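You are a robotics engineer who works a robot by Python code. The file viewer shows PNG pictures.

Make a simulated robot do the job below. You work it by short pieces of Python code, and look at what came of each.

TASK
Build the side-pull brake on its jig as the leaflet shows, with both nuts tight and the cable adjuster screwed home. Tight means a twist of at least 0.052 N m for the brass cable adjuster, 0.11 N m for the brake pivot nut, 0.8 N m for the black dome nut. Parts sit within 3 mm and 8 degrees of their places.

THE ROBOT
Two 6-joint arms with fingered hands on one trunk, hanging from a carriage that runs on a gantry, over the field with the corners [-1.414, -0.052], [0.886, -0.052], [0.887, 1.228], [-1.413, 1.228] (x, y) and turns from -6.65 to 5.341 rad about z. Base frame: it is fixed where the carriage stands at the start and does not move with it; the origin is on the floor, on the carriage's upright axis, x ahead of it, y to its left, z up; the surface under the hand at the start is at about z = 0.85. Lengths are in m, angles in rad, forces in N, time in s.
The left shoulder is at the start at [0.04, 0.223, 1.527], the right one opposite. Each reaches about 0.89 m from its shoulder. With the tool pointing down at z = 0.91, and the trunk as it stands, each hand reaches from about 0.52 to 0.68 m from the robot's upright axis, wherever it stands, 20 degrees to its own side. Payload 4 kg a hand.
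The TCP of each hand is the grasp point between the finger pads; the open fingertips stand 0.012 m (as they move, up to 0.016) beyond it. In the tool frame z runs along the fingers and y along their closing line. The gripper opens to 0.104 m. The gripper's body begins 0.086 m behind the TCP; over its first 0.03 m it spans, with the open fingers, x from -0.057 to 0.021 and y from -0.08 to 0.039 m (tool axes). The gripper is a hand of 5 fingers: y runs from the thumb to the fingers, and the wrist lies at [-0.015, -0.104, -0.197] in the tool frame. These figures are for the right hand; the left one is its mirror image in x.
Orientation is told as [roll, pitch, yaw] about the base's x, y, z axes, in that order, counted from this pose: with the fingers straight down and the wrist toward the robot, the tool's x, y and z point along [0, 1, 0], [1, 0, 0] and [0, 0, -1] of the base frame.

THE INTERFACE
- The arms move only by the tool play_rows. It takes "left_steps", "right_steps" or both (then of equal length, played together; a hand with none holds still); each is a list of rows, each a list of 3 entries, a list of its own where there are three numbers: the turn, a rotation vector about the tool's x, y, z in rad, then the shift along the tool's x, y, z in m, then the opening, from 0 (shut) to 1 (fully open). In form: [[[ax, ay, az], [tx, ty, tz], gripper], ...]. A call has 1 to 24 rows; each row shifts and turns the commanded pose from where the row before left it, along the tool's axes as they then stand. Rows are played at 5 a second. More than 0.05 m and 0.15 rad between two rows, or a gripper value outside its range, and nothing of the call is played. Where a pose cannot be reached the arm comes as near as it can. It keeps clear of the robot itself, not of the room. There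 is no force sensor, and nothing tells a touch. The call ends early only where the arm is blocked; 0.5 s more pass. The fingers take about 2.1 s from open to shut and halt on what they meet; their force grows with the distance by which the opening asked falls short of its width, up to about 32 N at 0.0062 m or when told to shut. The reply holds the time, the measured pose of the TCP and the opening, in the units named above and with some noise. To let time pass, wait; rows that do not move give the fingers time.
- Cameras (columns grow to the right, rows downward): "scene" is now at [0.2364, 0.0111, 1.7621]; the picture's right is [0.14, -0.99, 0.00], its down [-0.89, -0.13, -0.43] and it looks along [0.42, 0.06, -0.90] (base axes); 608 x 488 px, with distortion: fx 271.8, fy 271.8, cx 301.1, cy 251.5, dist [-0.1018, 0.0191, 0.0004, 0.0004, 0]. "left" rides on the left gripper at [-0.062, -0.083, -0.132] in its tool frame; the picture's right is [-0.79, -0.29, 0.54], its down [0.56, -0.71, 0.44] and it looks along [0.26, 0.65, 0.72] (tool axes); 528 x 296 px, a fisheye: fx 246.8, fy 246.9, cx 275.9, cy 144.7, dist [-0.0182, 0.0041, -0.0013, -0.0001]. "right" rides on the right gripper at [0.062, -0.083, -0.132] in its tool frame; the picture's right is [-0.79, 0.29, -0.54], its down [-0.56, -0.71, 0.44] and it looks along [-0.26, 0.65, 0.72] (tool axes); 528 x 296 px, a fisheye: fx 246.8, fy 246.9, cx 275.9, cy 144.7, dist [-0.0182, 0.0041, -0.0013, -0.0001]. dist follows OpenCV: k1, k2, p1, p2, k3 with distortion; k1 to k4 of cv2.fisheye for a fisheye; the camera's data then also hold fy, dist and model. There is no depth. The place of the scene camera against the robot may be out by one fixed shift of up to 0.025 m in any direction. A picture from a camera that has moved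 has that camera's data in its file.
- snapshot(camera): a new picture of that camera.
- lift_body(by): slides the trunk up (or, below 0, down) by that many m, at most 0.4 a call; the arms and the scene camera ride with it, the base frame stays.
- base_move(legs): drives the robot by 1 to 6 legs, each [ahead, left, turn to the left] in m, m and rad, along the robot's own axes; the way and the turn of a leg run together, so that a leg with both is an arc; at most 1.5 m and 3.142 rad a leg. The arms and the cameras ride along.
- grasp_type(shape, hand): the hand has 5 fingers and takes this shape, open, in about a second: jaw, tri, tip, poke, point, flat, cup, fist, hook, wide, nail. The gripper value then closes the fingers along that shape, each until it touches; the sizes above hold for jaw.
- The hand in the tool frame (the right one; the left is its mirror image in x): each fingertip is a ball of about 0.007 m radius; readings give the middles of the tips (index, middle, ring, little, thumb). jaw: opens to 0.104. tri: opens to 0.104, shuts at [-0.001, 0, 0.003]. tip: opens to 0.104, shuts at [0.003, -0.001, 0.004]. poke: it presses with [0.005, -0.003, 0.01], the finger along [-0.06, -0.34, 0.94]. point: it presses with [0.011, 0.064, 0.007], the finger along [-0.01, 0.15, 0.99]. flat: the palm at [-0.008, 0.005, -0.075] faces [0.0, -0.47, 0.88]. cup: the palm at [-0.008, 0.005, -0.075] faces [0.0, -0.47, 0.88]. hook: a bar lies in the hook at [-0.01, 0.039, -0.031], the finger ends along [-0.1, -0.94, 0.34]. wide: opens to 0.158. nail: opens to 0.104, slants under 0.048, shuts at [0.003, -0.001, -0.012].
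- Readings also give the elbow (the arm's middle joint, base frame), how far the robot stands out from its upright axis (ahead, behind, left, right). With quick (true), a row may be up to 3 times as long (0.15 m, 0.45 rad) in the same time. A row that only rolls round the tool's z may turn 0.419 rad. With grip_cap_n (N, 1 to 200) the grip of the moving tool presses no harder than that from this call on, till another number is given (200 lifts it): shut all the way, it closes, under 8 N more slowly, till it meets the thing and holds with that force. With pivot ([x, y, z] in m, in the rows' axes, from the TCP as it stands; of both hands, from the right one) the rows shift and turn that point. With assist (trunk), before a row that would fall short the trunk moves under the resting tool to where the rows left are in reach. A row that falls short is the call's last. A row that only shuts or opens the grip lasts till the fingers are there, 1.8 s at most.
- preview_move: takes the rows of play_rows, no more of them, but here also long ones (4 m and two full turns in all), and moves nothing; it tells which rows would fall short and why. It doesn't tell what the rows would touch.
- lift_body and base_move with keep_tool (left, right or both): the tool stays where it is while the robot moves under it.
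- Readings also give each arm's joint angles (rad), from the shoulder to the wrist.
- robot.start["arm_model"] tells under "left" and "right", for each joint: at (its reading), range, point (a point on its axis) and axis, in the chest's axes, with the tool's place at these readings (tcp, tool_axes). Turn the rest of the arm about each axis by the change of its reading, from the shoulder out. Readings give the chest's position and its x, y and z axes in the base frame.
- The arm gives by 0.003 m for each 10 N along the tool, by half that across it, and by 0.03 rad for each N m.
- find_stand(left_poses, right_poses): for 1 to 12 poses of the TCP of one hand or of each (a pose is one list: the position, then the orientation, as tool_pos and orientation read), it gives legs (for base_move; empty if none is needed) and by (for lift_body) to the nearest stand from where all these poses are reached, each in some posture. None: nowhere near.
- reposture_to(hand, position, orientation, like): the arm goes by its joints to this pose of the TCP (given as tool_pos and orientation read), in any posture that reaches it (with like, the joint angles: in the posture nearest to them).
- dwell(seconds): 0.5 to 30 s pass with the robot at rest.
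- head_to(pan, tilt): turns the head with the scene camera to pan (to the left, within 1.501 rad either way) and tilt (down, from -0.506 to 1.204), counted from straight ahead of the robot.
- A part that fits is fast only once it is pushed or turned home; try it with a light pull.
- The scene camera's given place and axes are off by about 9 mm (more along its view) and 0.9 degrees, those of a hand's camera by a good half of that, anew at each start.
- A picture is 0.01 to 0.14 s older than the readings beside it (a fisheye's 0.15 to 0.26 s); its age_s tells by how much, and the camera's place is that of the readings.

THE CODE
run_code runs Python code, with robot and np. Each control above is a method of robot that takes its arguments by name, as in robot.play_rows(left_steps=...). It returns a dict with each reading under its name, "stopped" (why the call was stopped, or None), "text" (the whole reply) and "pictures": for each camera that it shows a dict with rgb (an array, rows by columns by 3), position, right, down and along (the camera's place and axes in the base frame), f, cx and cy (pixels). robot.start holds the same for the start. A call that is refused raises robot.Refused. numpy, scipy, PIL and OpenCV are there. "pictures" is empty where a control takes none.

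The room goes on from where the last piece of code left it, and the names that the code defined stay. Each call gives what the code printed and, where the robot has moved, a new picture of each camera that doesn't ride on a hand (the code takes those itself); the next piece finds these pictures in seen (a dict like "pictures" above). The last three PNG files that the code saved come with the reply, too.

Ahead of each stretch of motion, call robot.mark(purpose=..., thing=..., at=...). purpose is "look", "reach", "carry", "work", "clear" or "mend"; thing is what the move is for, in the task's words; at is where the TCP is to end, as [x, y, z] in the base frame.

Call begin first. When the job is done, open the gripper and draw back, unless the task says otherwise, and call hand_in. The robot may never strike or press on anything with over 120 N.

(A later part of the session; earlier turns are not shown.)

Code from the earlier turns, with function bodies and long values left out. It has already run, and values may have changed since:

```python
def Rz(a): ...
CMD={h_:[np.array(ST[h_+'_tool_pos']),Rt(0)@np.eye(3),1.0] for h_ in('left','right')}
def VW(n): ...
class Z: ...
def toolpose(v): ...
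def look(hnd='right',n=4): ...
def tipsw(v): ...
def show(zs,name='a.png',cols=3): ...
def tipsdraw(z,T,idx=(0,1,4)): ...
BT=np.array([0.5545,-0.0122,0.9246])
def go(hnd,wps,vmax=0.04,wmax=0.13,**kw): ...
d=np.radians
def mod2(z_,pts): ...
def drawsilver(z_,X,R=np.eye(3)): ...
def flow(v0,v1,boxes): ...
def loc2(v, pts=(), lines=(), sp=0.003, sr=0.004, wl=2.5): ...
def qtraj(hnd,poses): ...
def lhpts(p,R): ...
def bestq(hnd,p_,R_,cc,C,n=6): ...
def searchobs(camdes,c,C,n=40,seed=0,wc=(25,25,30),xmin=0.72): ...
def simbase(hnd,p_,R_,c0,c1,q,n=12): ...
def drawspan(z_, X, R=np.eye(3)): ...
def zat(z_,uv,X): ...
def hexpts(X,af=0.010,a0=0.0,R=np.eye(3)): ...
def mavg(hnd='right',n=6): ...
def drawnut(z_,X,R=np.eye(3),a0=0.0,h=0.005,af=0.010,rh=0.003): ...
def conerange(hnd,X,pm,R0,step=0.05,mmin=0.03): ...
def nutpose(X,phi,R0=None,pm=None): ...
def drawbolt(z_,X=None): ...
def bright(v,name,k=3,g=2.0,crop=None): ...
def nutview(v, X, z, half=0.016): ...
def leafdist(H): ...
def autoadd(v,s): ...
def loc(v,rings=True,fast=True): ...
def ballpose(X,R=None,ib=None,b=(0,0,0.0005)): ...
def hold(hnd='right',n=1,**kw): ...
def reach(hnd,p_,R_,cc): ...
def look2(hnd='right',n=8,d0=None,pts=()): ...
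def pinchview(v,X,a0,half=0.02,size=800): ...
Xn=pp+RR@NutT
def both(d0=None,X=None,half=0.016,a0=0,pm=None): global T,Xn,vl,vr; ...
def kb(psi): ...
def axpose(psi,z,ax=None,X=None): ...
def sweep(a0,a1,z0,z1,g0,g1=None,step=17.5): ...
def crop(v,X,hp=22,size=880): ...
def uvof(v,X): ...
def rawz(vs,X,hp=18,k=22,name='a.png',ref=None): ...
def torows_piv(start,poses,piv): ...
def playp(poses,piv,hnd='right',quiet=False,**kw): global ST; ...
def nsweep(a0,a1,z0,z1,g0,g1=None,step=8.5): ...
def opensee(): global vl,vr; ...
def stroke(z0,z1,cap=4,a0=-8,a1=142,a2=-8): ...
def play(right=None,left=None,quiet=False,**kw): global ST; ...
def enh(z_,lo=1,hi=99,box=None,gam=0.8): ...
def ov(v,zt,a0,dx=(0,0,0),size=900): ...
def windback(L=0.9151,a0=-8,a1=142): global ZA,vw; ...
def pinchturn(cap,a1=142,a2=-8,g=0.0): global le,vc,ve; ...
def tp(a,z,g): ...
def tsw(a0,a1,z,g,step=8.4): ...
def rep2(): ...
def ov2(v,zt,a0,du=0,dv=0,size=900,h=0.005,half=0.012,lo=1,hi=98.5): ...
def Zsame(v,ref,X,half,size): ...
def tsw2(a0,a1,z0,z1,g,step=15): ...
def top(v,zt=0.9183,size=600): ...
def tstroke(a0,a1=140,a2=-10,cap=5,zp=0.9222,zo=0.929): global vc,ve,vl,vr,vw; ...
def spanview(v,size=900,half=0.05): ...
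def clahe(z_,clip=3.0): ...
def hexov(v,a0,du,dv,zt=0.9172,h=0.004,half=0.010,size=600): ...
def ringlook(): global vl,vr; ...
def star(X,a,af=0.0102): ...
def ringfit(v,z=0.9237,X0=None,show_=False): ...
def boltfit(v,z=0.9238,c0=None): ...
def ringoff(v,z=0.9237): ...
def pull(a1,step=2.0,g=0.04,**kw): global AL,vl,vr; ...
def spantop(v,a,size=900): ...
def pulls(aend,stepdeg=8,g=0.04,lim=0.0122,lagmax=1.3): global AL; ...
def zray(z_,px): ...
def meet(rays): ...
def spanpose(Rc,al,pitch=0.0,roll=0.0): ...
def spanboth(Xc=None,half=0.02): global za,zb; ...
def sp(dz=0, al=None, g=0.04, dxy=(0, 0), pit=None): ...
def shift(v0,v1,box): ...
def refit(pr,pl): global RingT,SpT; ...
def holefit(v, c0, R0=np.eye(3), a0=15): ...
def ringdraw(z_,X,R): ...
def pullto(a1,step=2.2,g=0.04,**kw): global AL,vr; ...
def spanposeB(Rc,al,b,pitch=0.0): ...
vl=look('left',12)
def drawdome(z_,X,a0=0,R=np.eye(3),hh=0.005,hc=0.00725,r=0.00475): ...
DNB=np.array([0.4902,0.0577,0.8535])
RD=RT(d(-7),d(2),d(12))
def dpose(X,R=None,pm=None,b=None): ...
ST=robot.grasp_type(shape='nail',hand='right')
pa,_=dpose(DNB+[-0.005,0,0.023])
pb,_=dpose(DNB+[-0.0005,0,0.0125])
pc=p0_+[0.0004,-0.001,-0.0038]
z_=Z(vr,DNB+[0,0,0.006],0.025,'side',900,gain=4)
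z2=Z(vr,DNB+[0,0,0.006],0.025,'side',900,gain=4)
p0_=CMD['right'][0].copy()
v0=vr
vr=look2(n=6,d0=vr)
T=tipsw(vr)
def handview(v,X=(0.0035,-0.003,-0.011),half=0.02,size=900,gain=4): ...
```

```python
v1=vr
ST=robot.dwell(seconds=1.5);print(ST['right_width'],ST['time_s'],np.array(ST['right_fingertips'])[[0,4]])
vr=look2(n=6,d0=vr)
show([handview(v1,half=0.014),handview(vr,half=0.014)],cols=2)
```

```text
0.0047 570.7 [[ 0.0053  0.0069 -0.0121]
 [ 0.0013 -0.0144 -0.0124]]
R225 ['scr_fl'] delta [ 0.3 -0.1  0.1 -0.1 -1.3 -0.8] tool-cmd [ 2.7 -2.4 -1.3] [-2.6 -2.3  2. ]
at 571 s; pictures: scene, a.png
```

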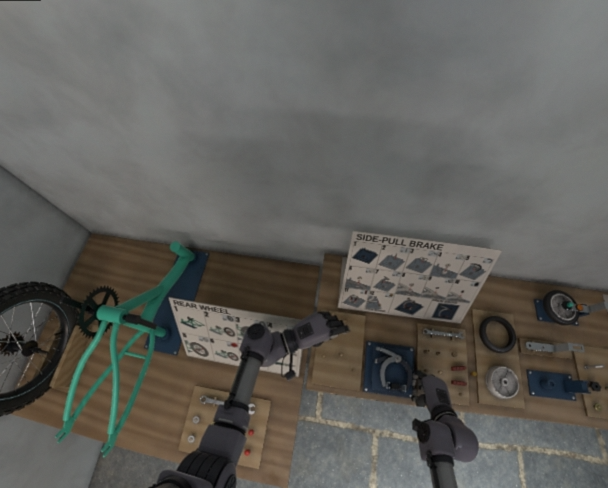

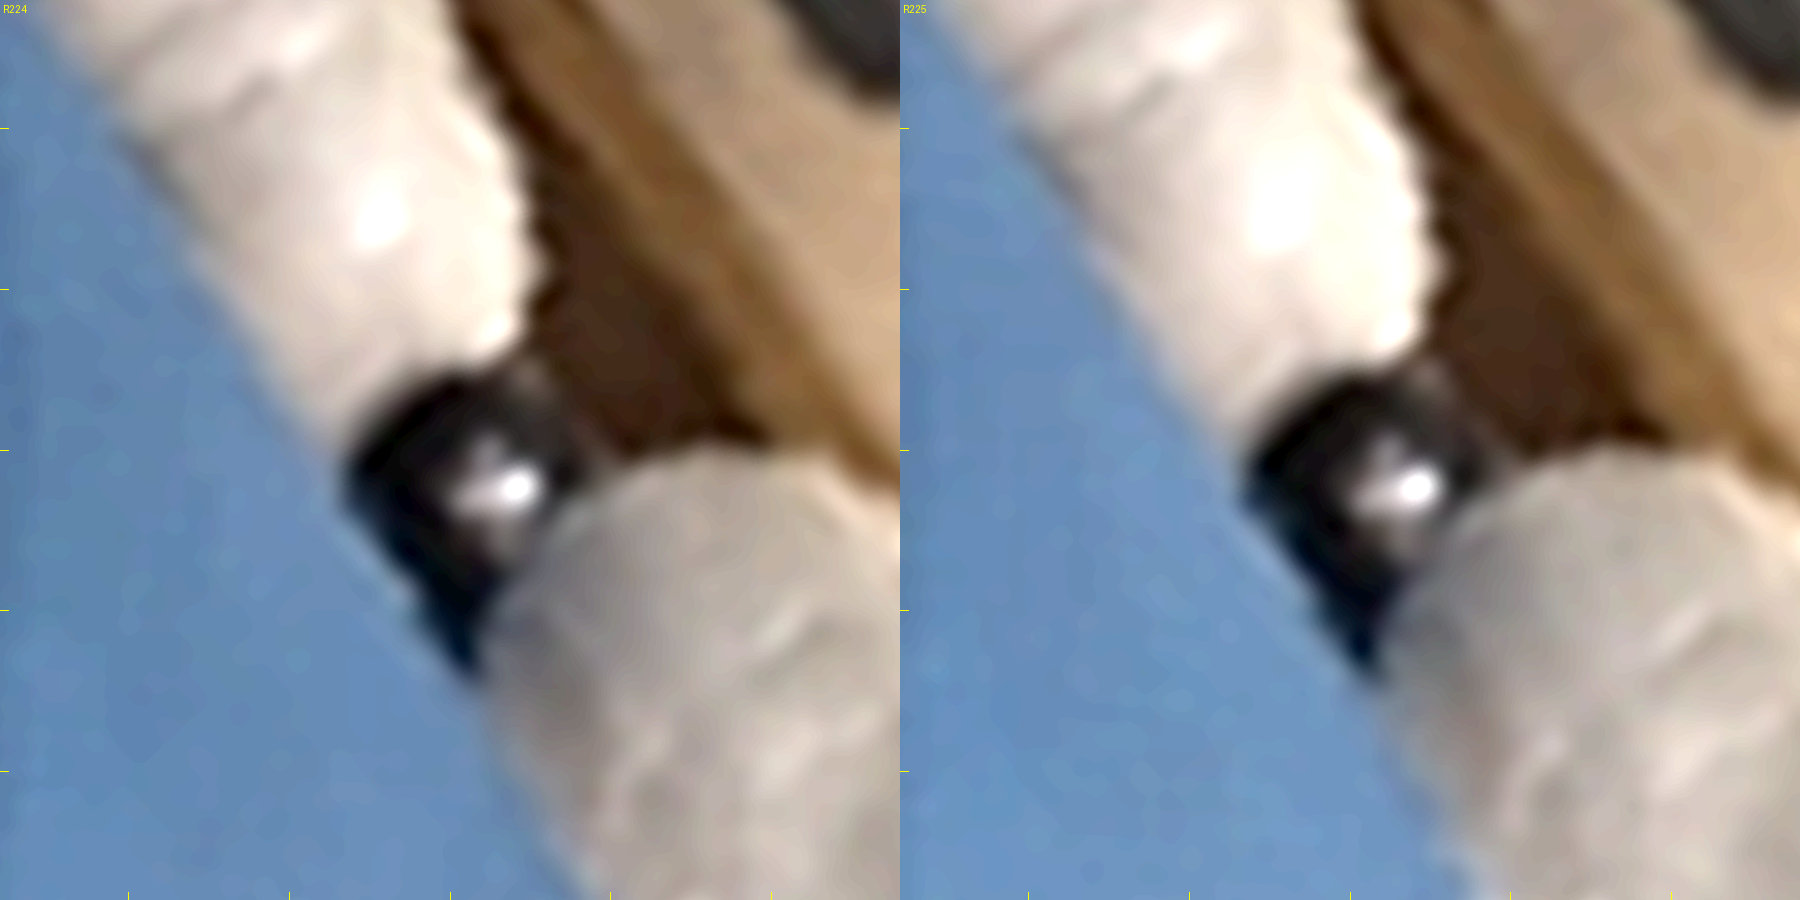

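```python
NBT=np.array([0.0030,-0.0035,-0.0122])+RD.T@[0,0,-0.0100]
RD2=Rz(d(10))@RD
def dnpose(X,R=None,b=None): return dpose(X,RD2 if R is None else R,NBT,b)
pp,RR=toolpose(vr);Xb=pp+RR@NBT;print('nut base',Xb)
BD=np.array([0.0028,-0.0015,-0.0013])
w=[dnpose([0.4845,0.0582,0.8625],RD)+(0.0,0.005),dnpose([0.482,0.057,0.885],RD)+(0.0,0.012),dnpose([0.484,0.050,0.920],RD)+(0.0,0.018),dnpose([0.500,0.034,0.936],Rz(d(3))@RD)+(0.0,0.018),dnpose([0.545,-0.004,0.936])+(0.0,0.018),dnpose([BT[0],BT[1],0.9285])+(0.0,0.006),(None,None,None),(None,None,None)]
go('right',w)
def domelook(d0=None,half=0.016,a0=0):
    global vr,vl,Xn,T
    vr=look2(d0=d0,n=10);vl=look('left',14);T=tipsw(vr);pp,RR=toolpose(vr);Xn=pp+RR@NBT;print('nut base by hand',Xn,'-BT',((Xn-BT)*1000).round(1),np.array(ST['right_fingertips'])[[0,4]].tolist(),ST['right_width'])
    X=BT+[0,0,0.004]
    zs=[Z(vr,X,half,'side',800),Zsame(vl,'L140',X,half,800),drawbolt(drawdome(Z(vr,X,half,'side',800),Xn,a0=a0)),tipsdraw(drawbolt(drawdome(Zsame(vl,'L140',X,half,800),Xn,a0=a0)),T,(0,4))]
    show(zs,cols=2);return zs
zs=domelook()
```

```text
nut base [0.4893 0.0583 0.8573]
right t 574.3 cmd [ 0.5515 -0.0147  0.9274] meas-cmd mm [ 4.9  1.1 -0.9] rot mrad [-1. -0.  1.] w 0.0052 chest z 1.5494 stopped None
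R226 ['scr_bl', 'scr_fl'] delta [-0.3  0.7 -0.4 -1.3 -0.9 -0.5] tool-cmd [ 4.  -0.6 -2.1] [-1.9 -2.7 -1.6]
nut base by hand [ 0.5557 -0.0113  0.9277] -BT [1.2 0.9 3.1] [[0.0053, 0.0069, -0.0121], [0.0014, -0.0138, -0.0122]] 0.0052
at 574 s; pictures: scene, a.png
```

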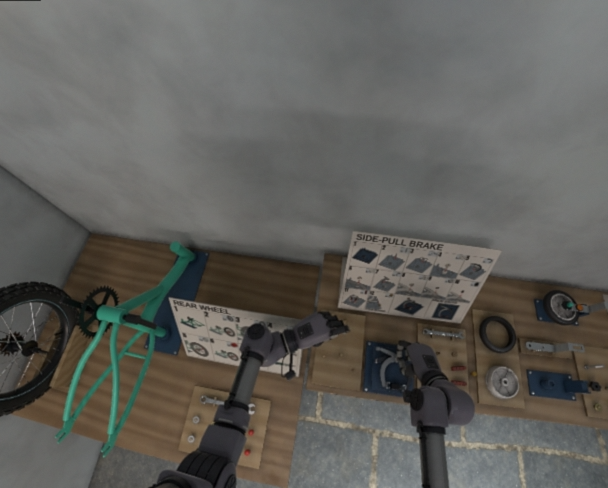

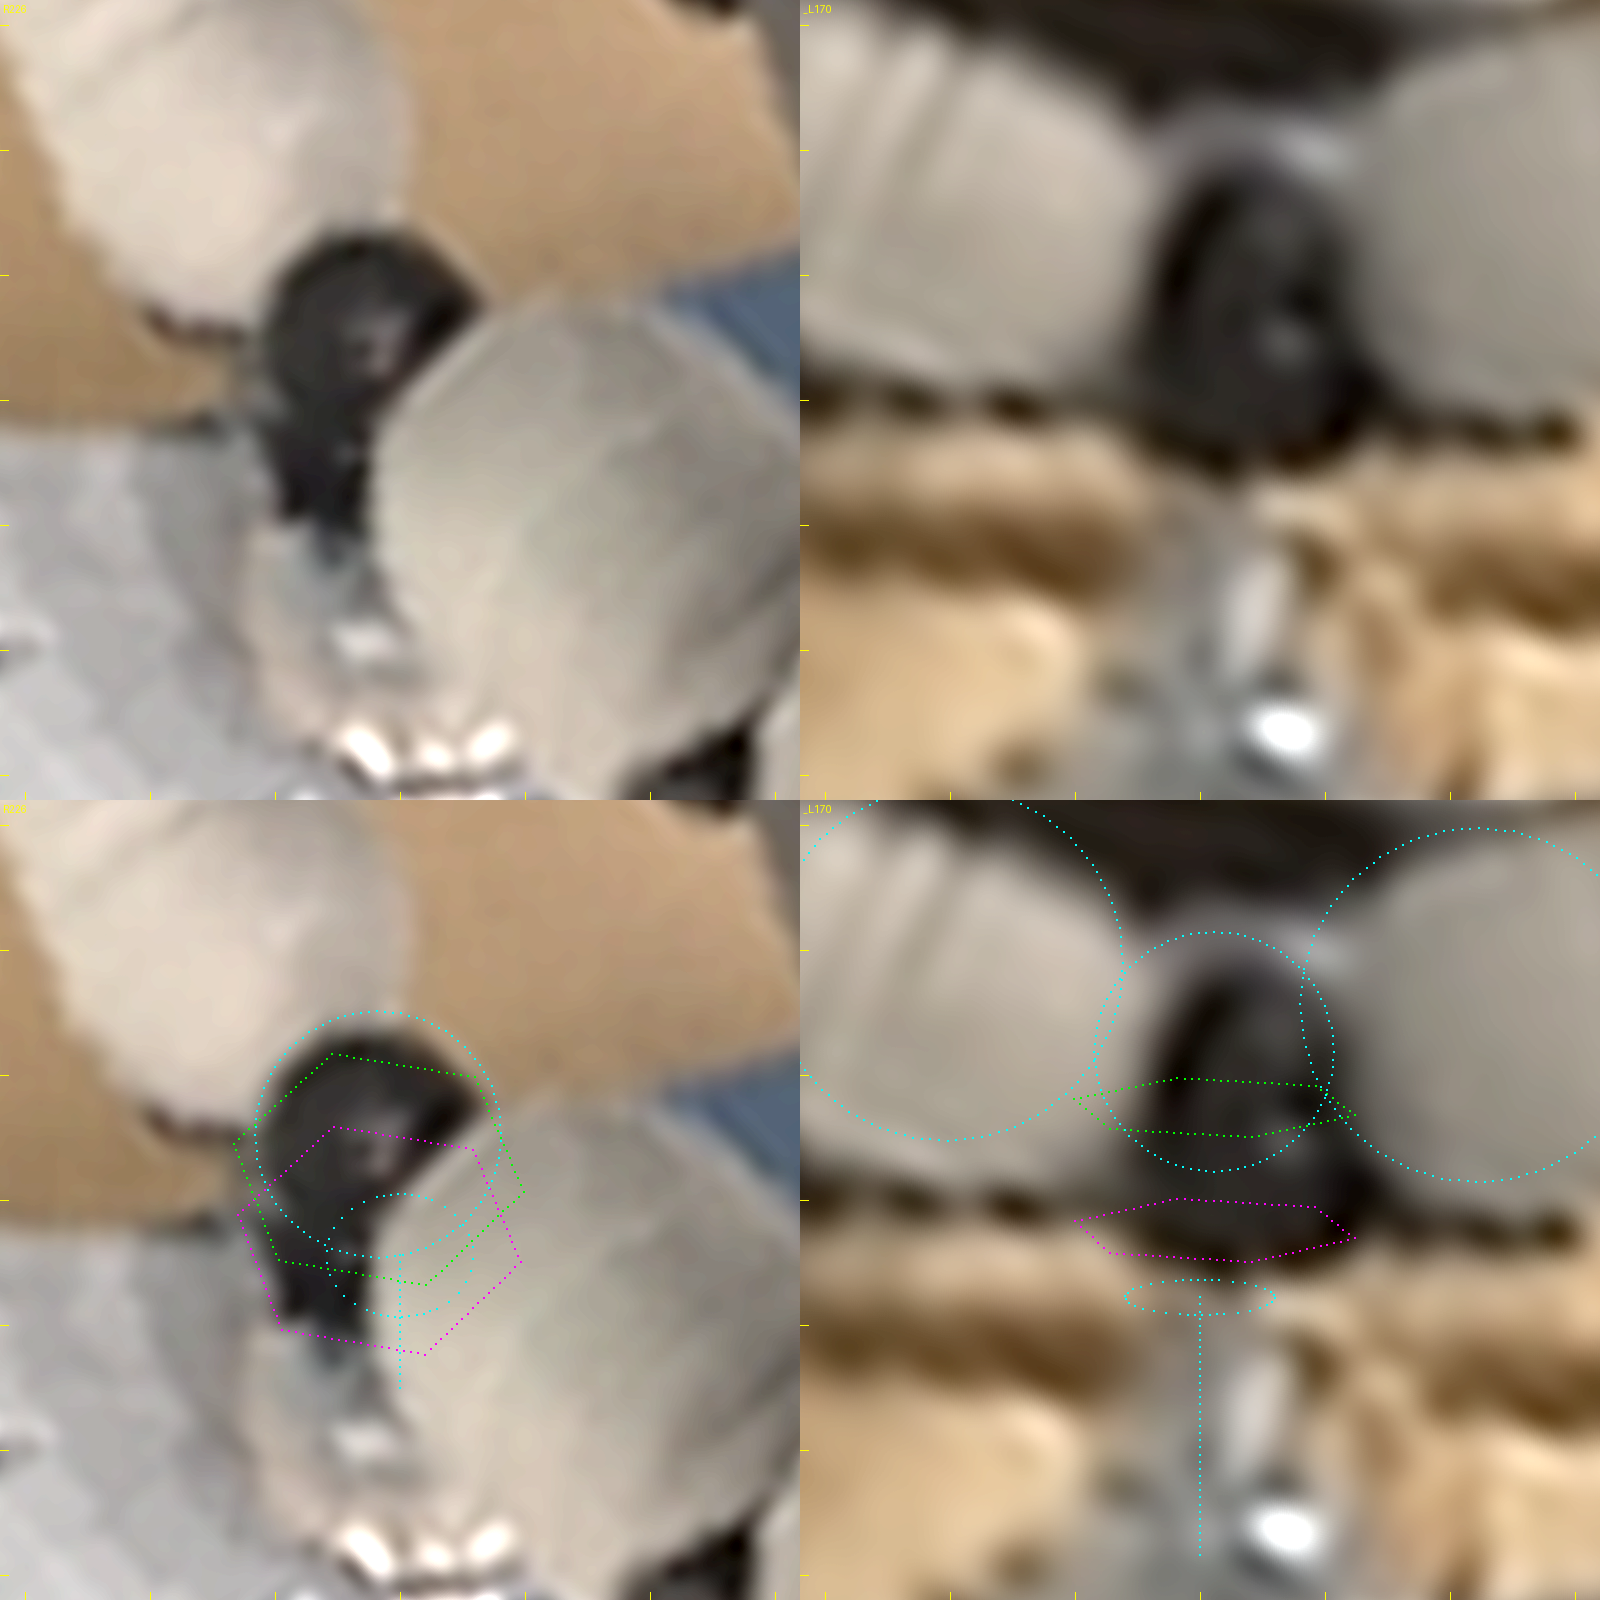

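```python
p0_=CMD['right'][0].copy()
go('right',[(p0_+[-0.002,-0.0011,-0.002],None,None),(None,None,None),(None,None,None),(None,None,None)])
zs=domelook(d0=vr)
```

```text
right t 575.2 cmd [ 0.5495 -0.0158  0.9254] meas-cmd mm [ 4.3 -0.1 -0.5] rot mrad [-4. -1.  0.] w 0.0052 chest z 1.5494 stopped None
R227 ['scr_bl', 'scr_fl'] delta [-0.2  0.5 -0.1 -0.8 -0.8 -0.9] tool-cmd [ 3.8 -1.  -1.5] [-3.2 -2.4 -1.6]
nut base by hand [ 0.5535 -0.0128  0.9263] -BT [-1.  -0.6  1.7] [[0.0053, 0.0069, -0.0121], [0.0014, -0.0138, -0.0122]] 0.0052
at 575 s; pictures: scene, a.png
```

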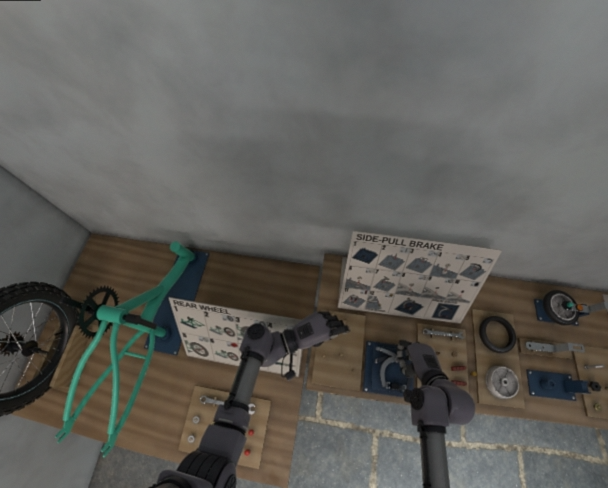

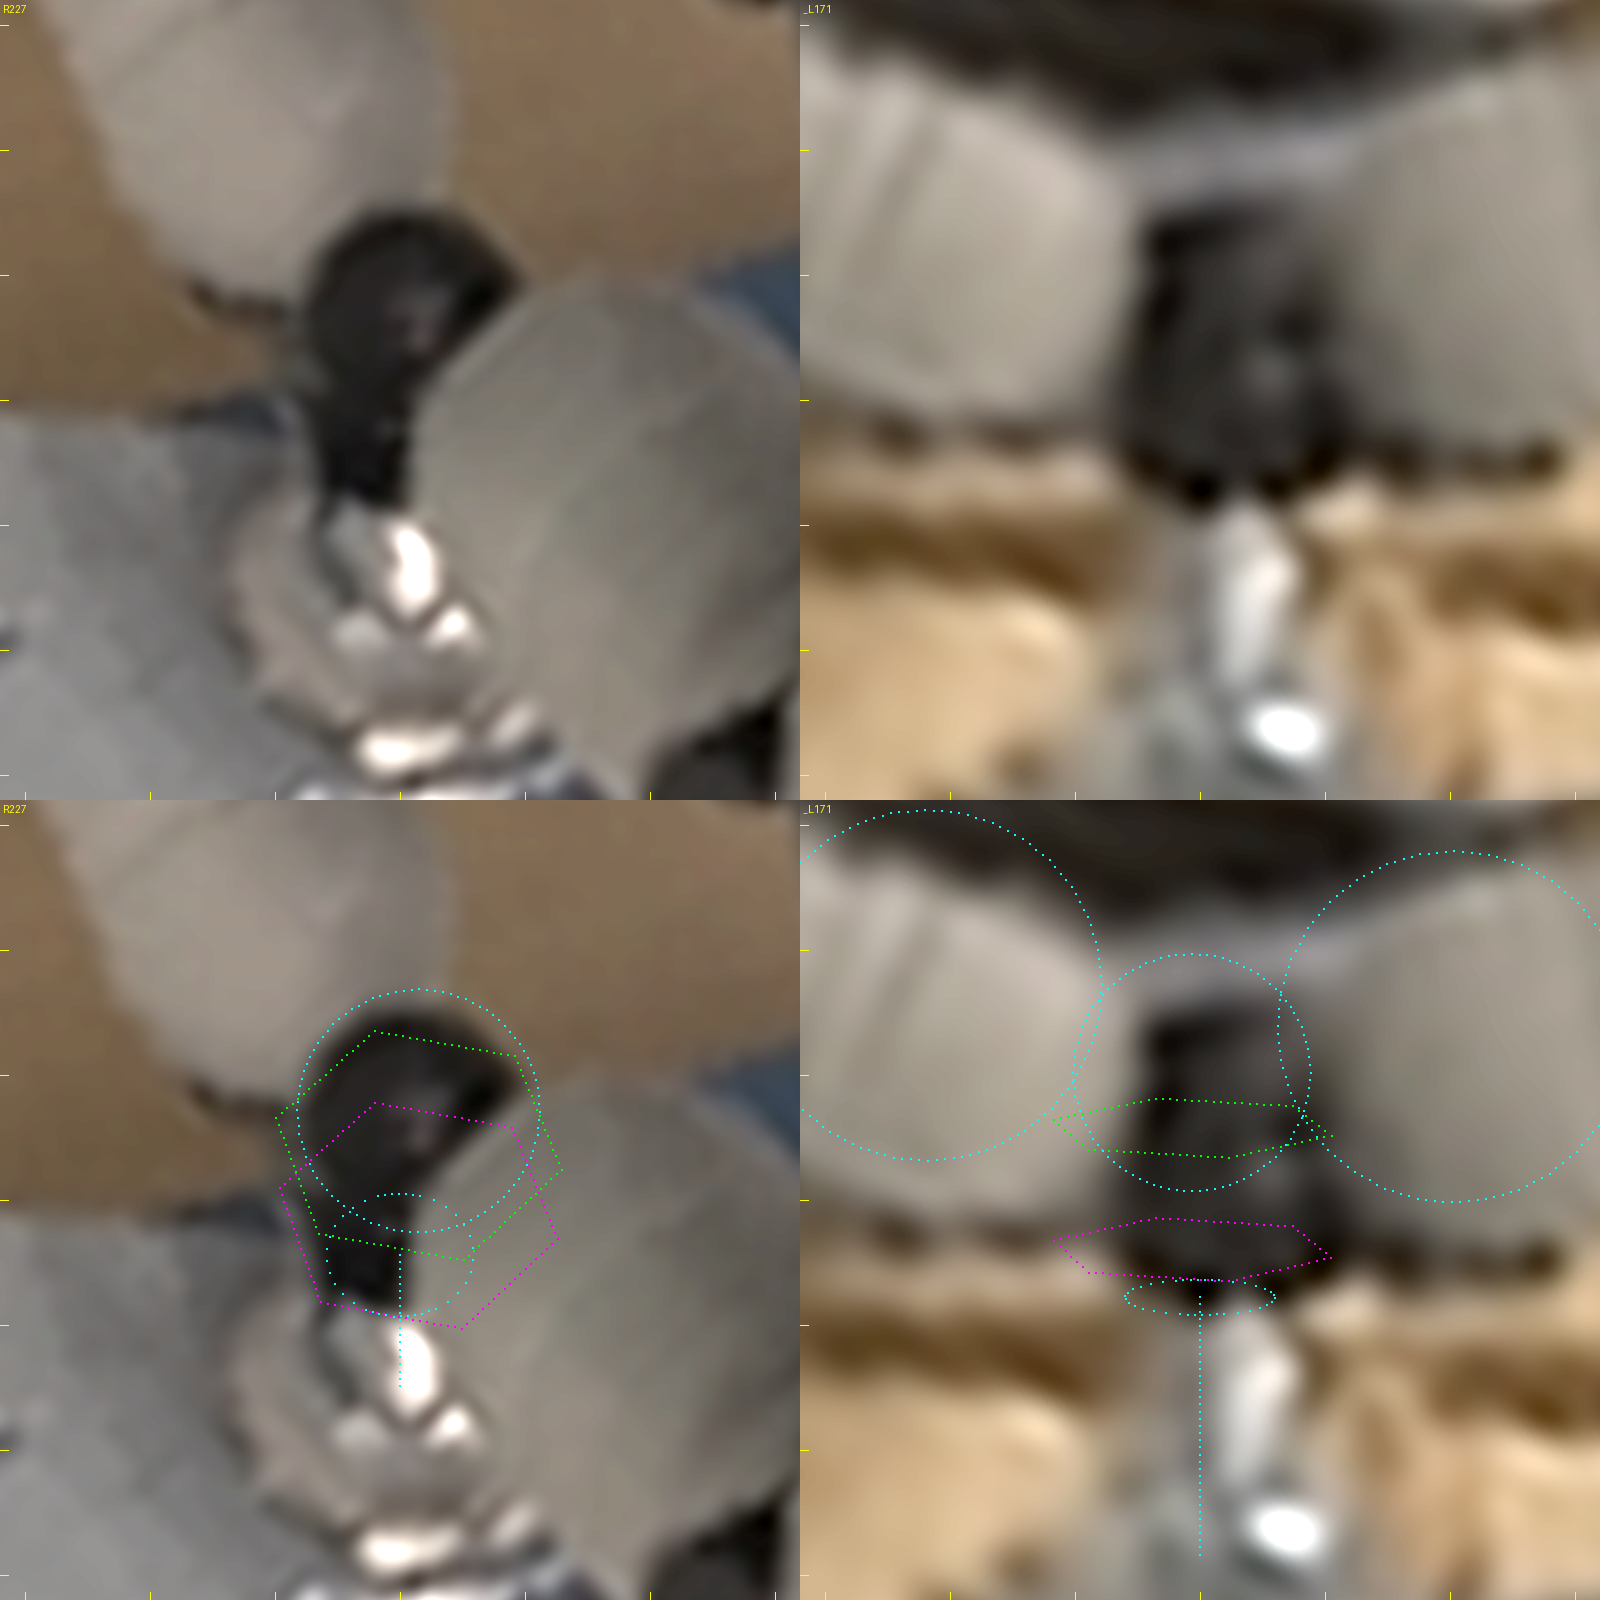

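```python
p0_=CMD['right'][0].copy();vprev=vr
go('right',[(p0_+[0.0005,0.0001,-0.001],None,None),(p0_+[0.0005,0.0001,-0.0045],None,None,0.0012),(None,None,None),(None,None,None)])
zs=domelook(d0=vr)
```

```text
right t 576.5 cmd [ 0.55   -0.0157  0.9209] meas-cmd mm [ 3.2 -0.4  0.9] rot mrad [-4. -1.  0.] w 0.0063 chest z 1.5495 stopped None
R228 ['scr_bl', 'scr_fl'] delta [-0.5  0.5 -0.3 -0.8 -1.2 -0.6] tool-cmd [ 3.8 -1.8 -0.7] [-4.1 -1.4 -0.8]
nut base by hand [ 0.554  -0.0135  0.9226] -BT [-0.5 -1.3 -2. ] [[0.0053, 0.0069, -0.0121], [0.0013, -0.0137, -0.0132]] 0.0063
at 577 s; pictures: scene, a.png
```

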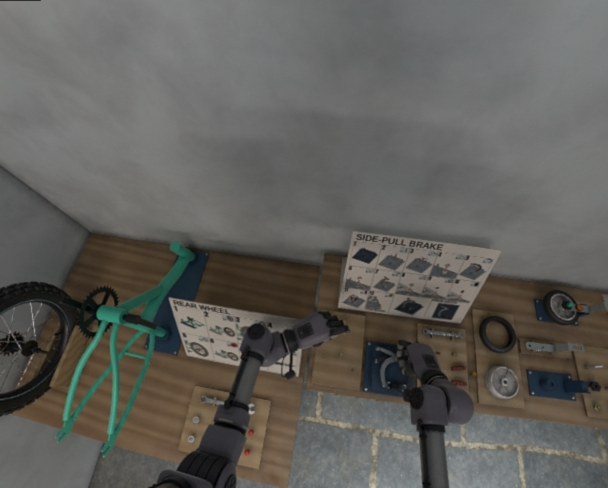

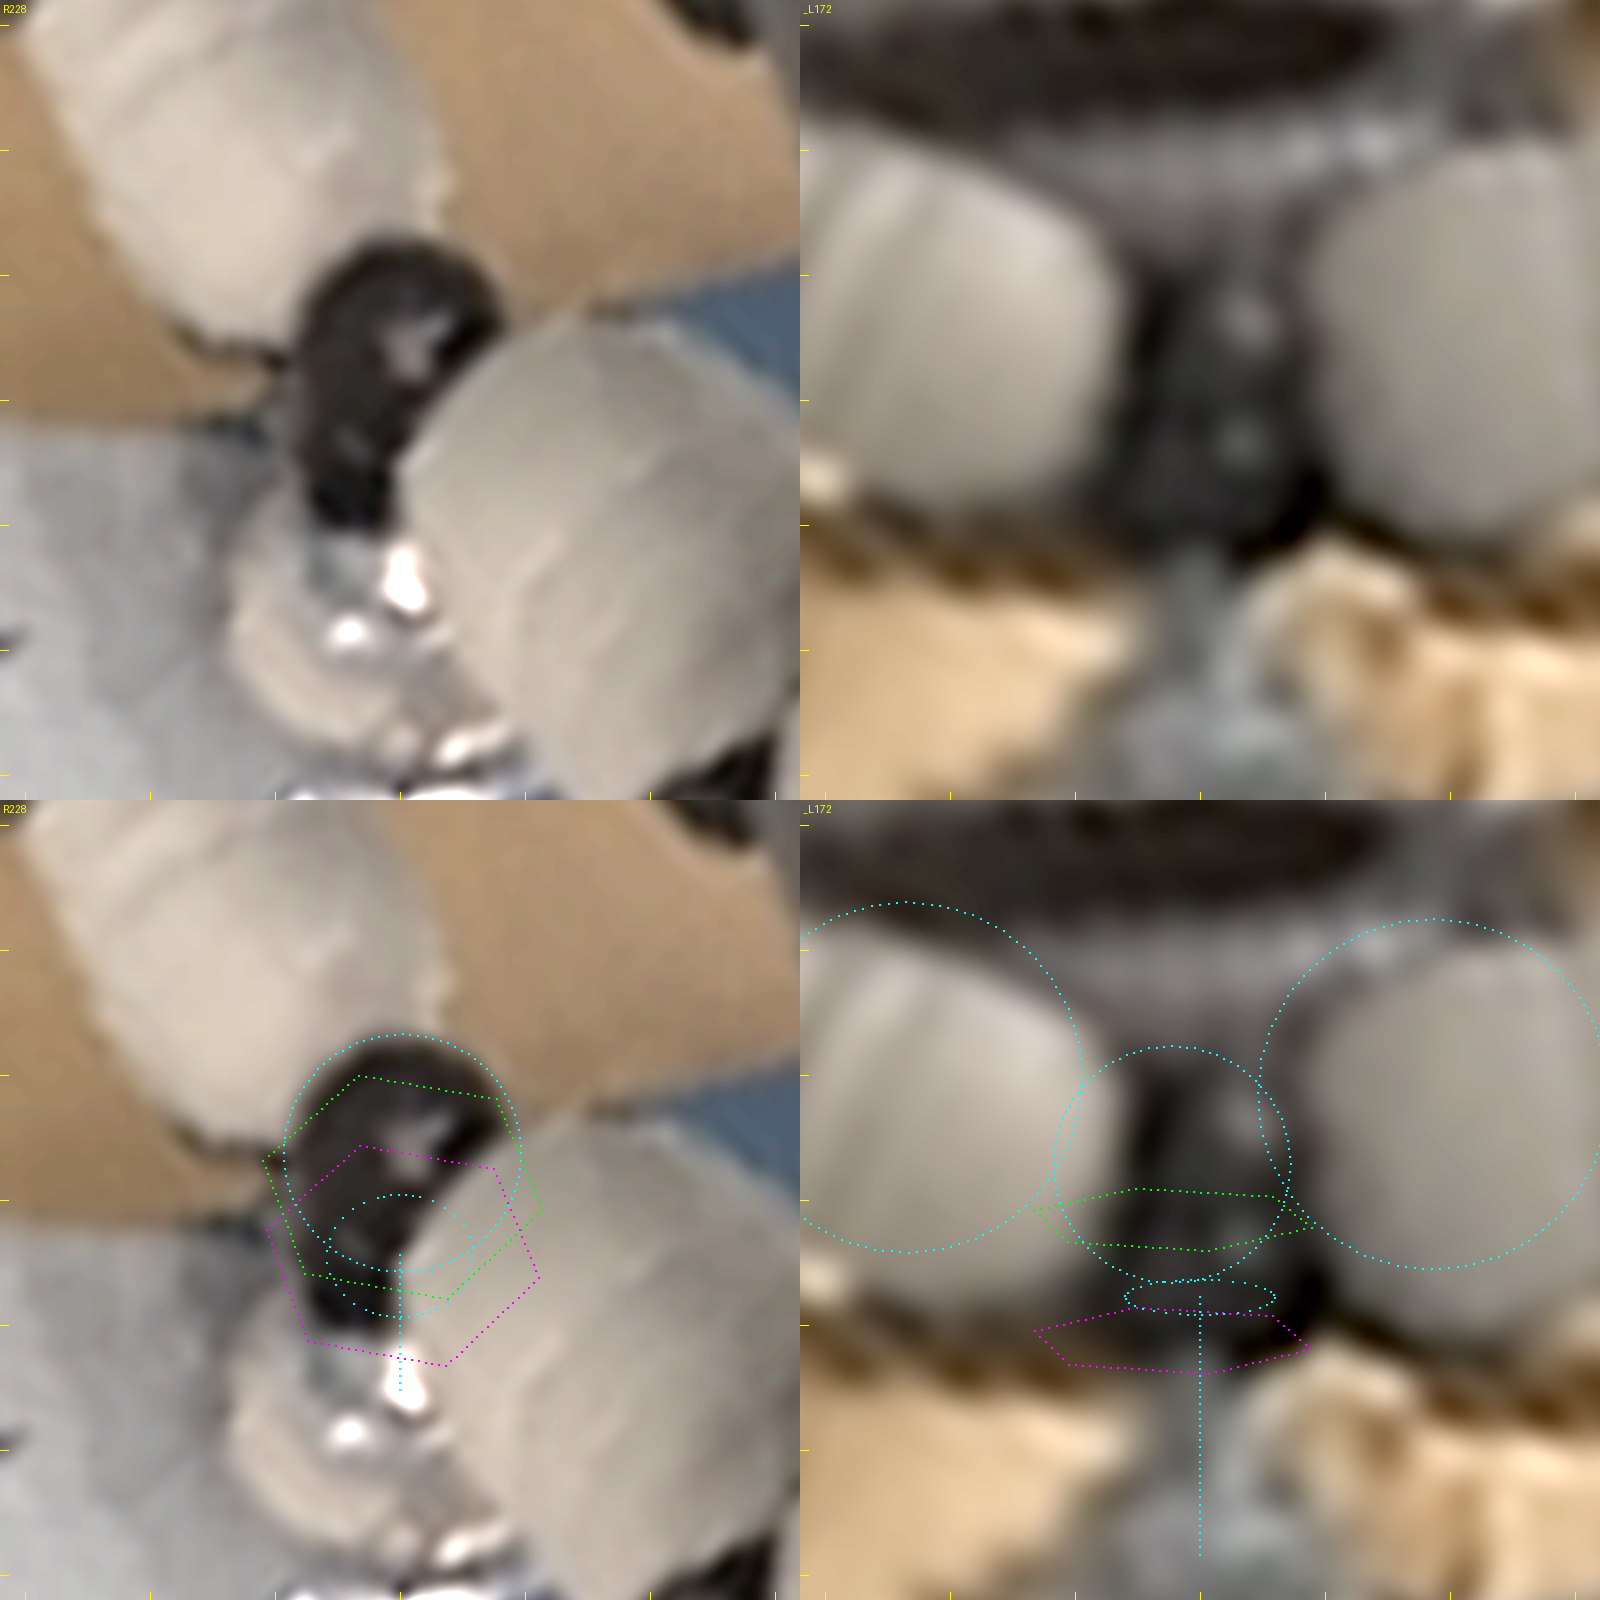

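```python
p0_=CMD['right'][0].copy();vprev=vr
go('right',[(p0_+[0.0003,0.0010,0.0002],None,None),(None,None,None),(p0_+[0.0003,0.0012,-0.0008],None,None),(None,None,None),(None,None,None)])
zs=domelook(d0=vr,a0=d(-13))
```

```text
right t 577.6 cmd [ 0.5503 -0.0145  0.9201] meas-cmd mm [ 2.9 -1.2  1.3] rot mrad [-4. -3.  1.] w 0.0064 chest z 1.5495 stopped None
R229 ['scr_bl', 'scr_fl'] delta [-0.4  0.5 -0.6 -0.8 -1.2 -0.6] tool-cmd [ 3.5 -2.6 -0.3] [-4.9 -2.2 -1.5]
nut base by hand [ 0.554  -0.0131  0.9222] -BT [-0.5 -0.9 -2.4] [[0.007, 0.0072, -0.012], [0.0013, -0.0137, -0.0132]] 0.0064
at 578 s; pictures: scene, a.png
```

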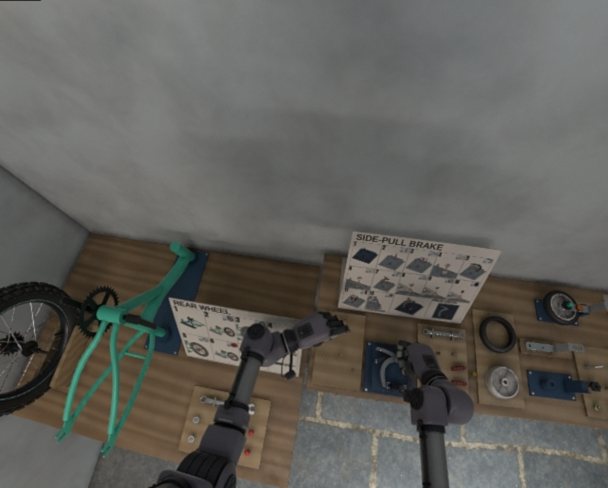

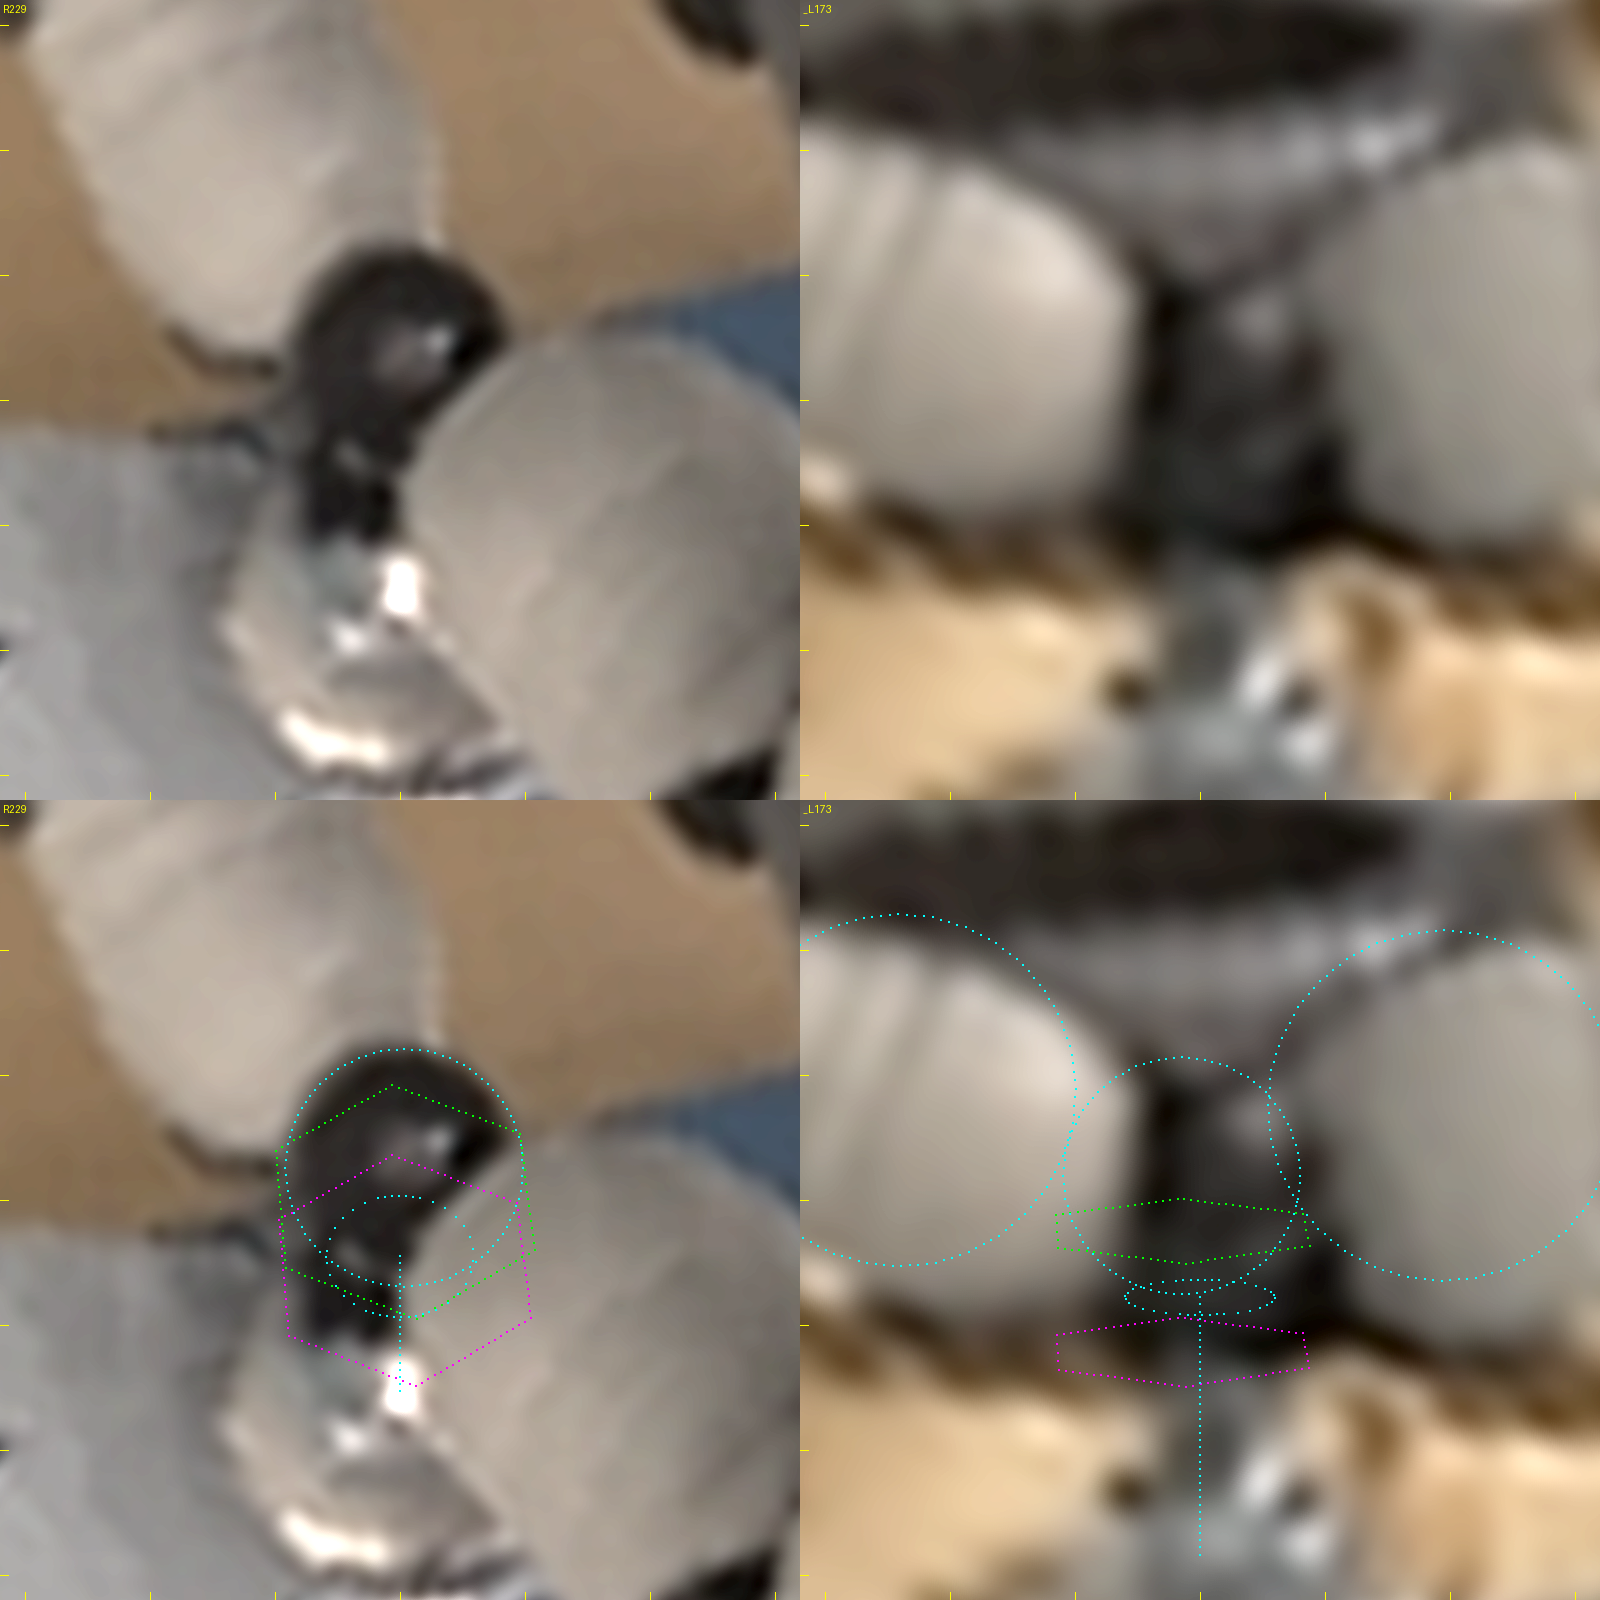

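```python
X=BT+[0,0,-0.003]
zs=[]
for v in ['R178','R179','R172','R226','R228','R229']:
    z_=Z(v,X,0.013,'side',650);drawbolt(z_);z_.circ([BT[0],BT[1],0.913],0.00625,(255,0,0));zs.append(z_)
    dd=VW(v)['position']-BT;print(v,np.degrees(np.arctan2(dd[1],dd[0])).round(0),np.degrees(np.arcsin(dd[2]/np.linalg.norm(dd))).round(0))
show(zs,cols=3)
```

```text
R178 72.0 51.0
R179 72.0 56.0
R172 72.0 52.0
R226 71.0 57.0
R228 72.0 56.0
R229 72.0 56.0
at 578 s; pictures: a.png
```

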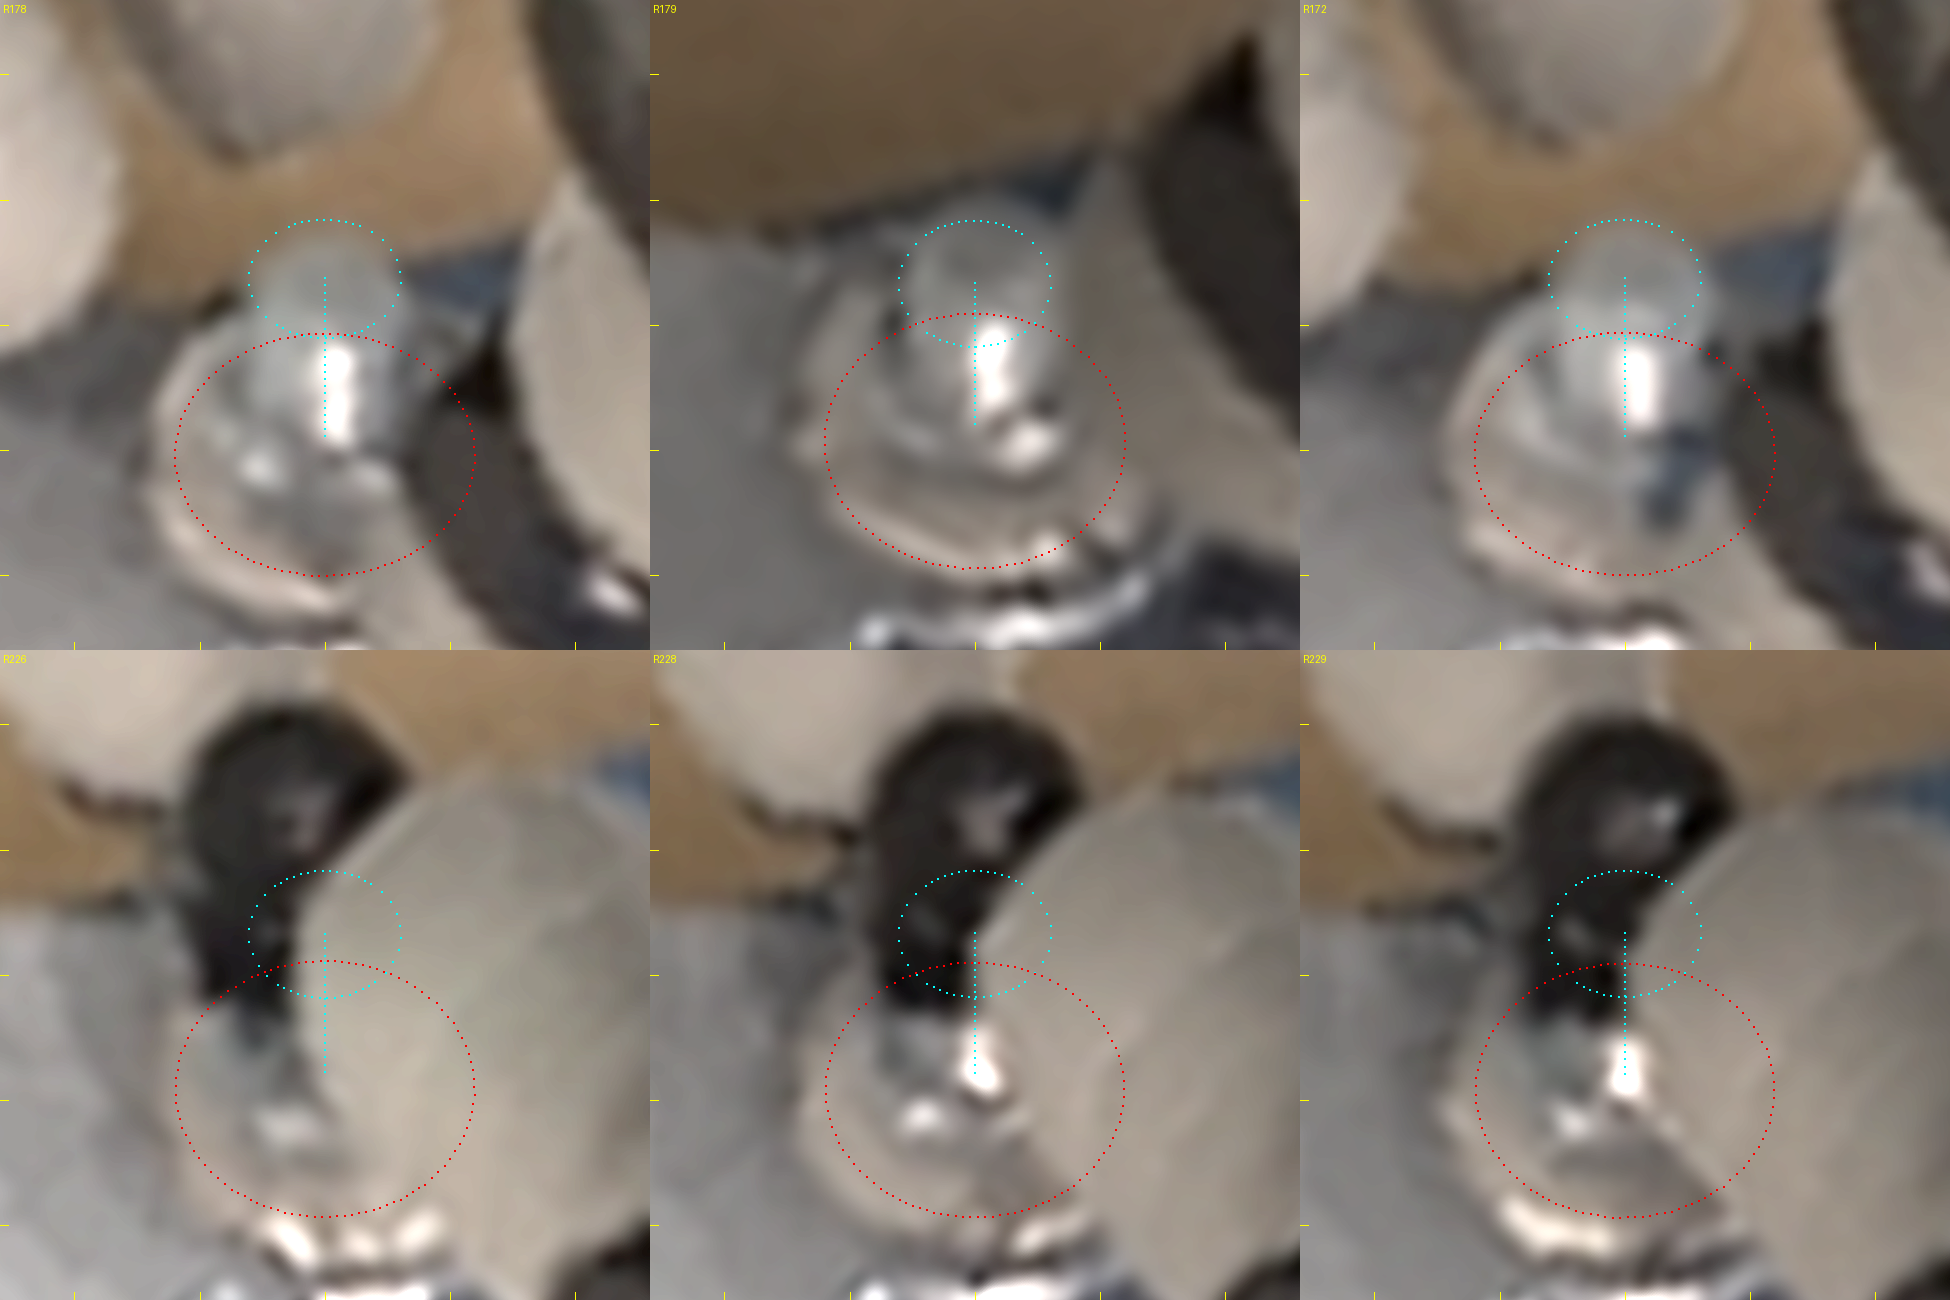

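```python
vr=look2(d0=vr,n=24);vl=look('left',30)
X=np.array([BT[0],BT[1],0.9115])
zs=[]
for v in ['R179',vr]:
    z_=Z(v,X,0.03,'top',980);z_.circ([BT[0],BT[1],0.913],0.007,(255,0,0));drawbolt(z_);drawsilver(z_) if False else None;zs.append(z_)
for v in ['L169',vl]:
    z_=Zsame(v,'L140',BT+[0,0,-0.003],0.02,980);zs.append(z_)
show(zs,cols=2)
```

```text
R230 ['scr_bl', 'scr_fl'] delta [-0.3  0.4 -0.8 -0.8 -1.2 -0.6] tool-cmd [ 3.5 -2.6 -0.3] [-4.9 -2.2 -1.7]
at 578 s; pictures: a.png
```

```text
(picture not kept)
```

```python
p0_=CMD['right'][0].copy();vprev=vr
go('right',[(p0_+[0.0,-0.0003,0.0028],None,None),(p0_+[0.001,-0.0005,0.003],None,None),(None,None,None),(p0_+[0.001,-0.0002,-0.0012],None,None,0.0012),(None,None,None),(None,None,None)])
zs=domelook(d0=vr,a0=d(3))
```

```text
right t 579.5 cmd [ 0.5513 -0.0147  0.9189] meas-cmd mm [ 4.4 -1.4 -0.3] rot mrad [-4. -1.  0.] w 0.0064 chest z 1.5494 stopped None
R231 ['scr_bl', 'scr_fl'] delta [-0.6  0.7 -0.8 -1.3 -2.  -1.2] tool-cmd [ 3.3 -2.3  0.2] [-3.2 -2.5 -2. ]
nut base by hand [ 0.5548 -0.013   0.9214] -BT [ 0.3 -0.8 -3.2] [[0.0062, 0.0062, -0.0126], [0.0003, -0.0144, -0.0142]] 0.0064
at 580 s; pictures: scene, a.png
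```

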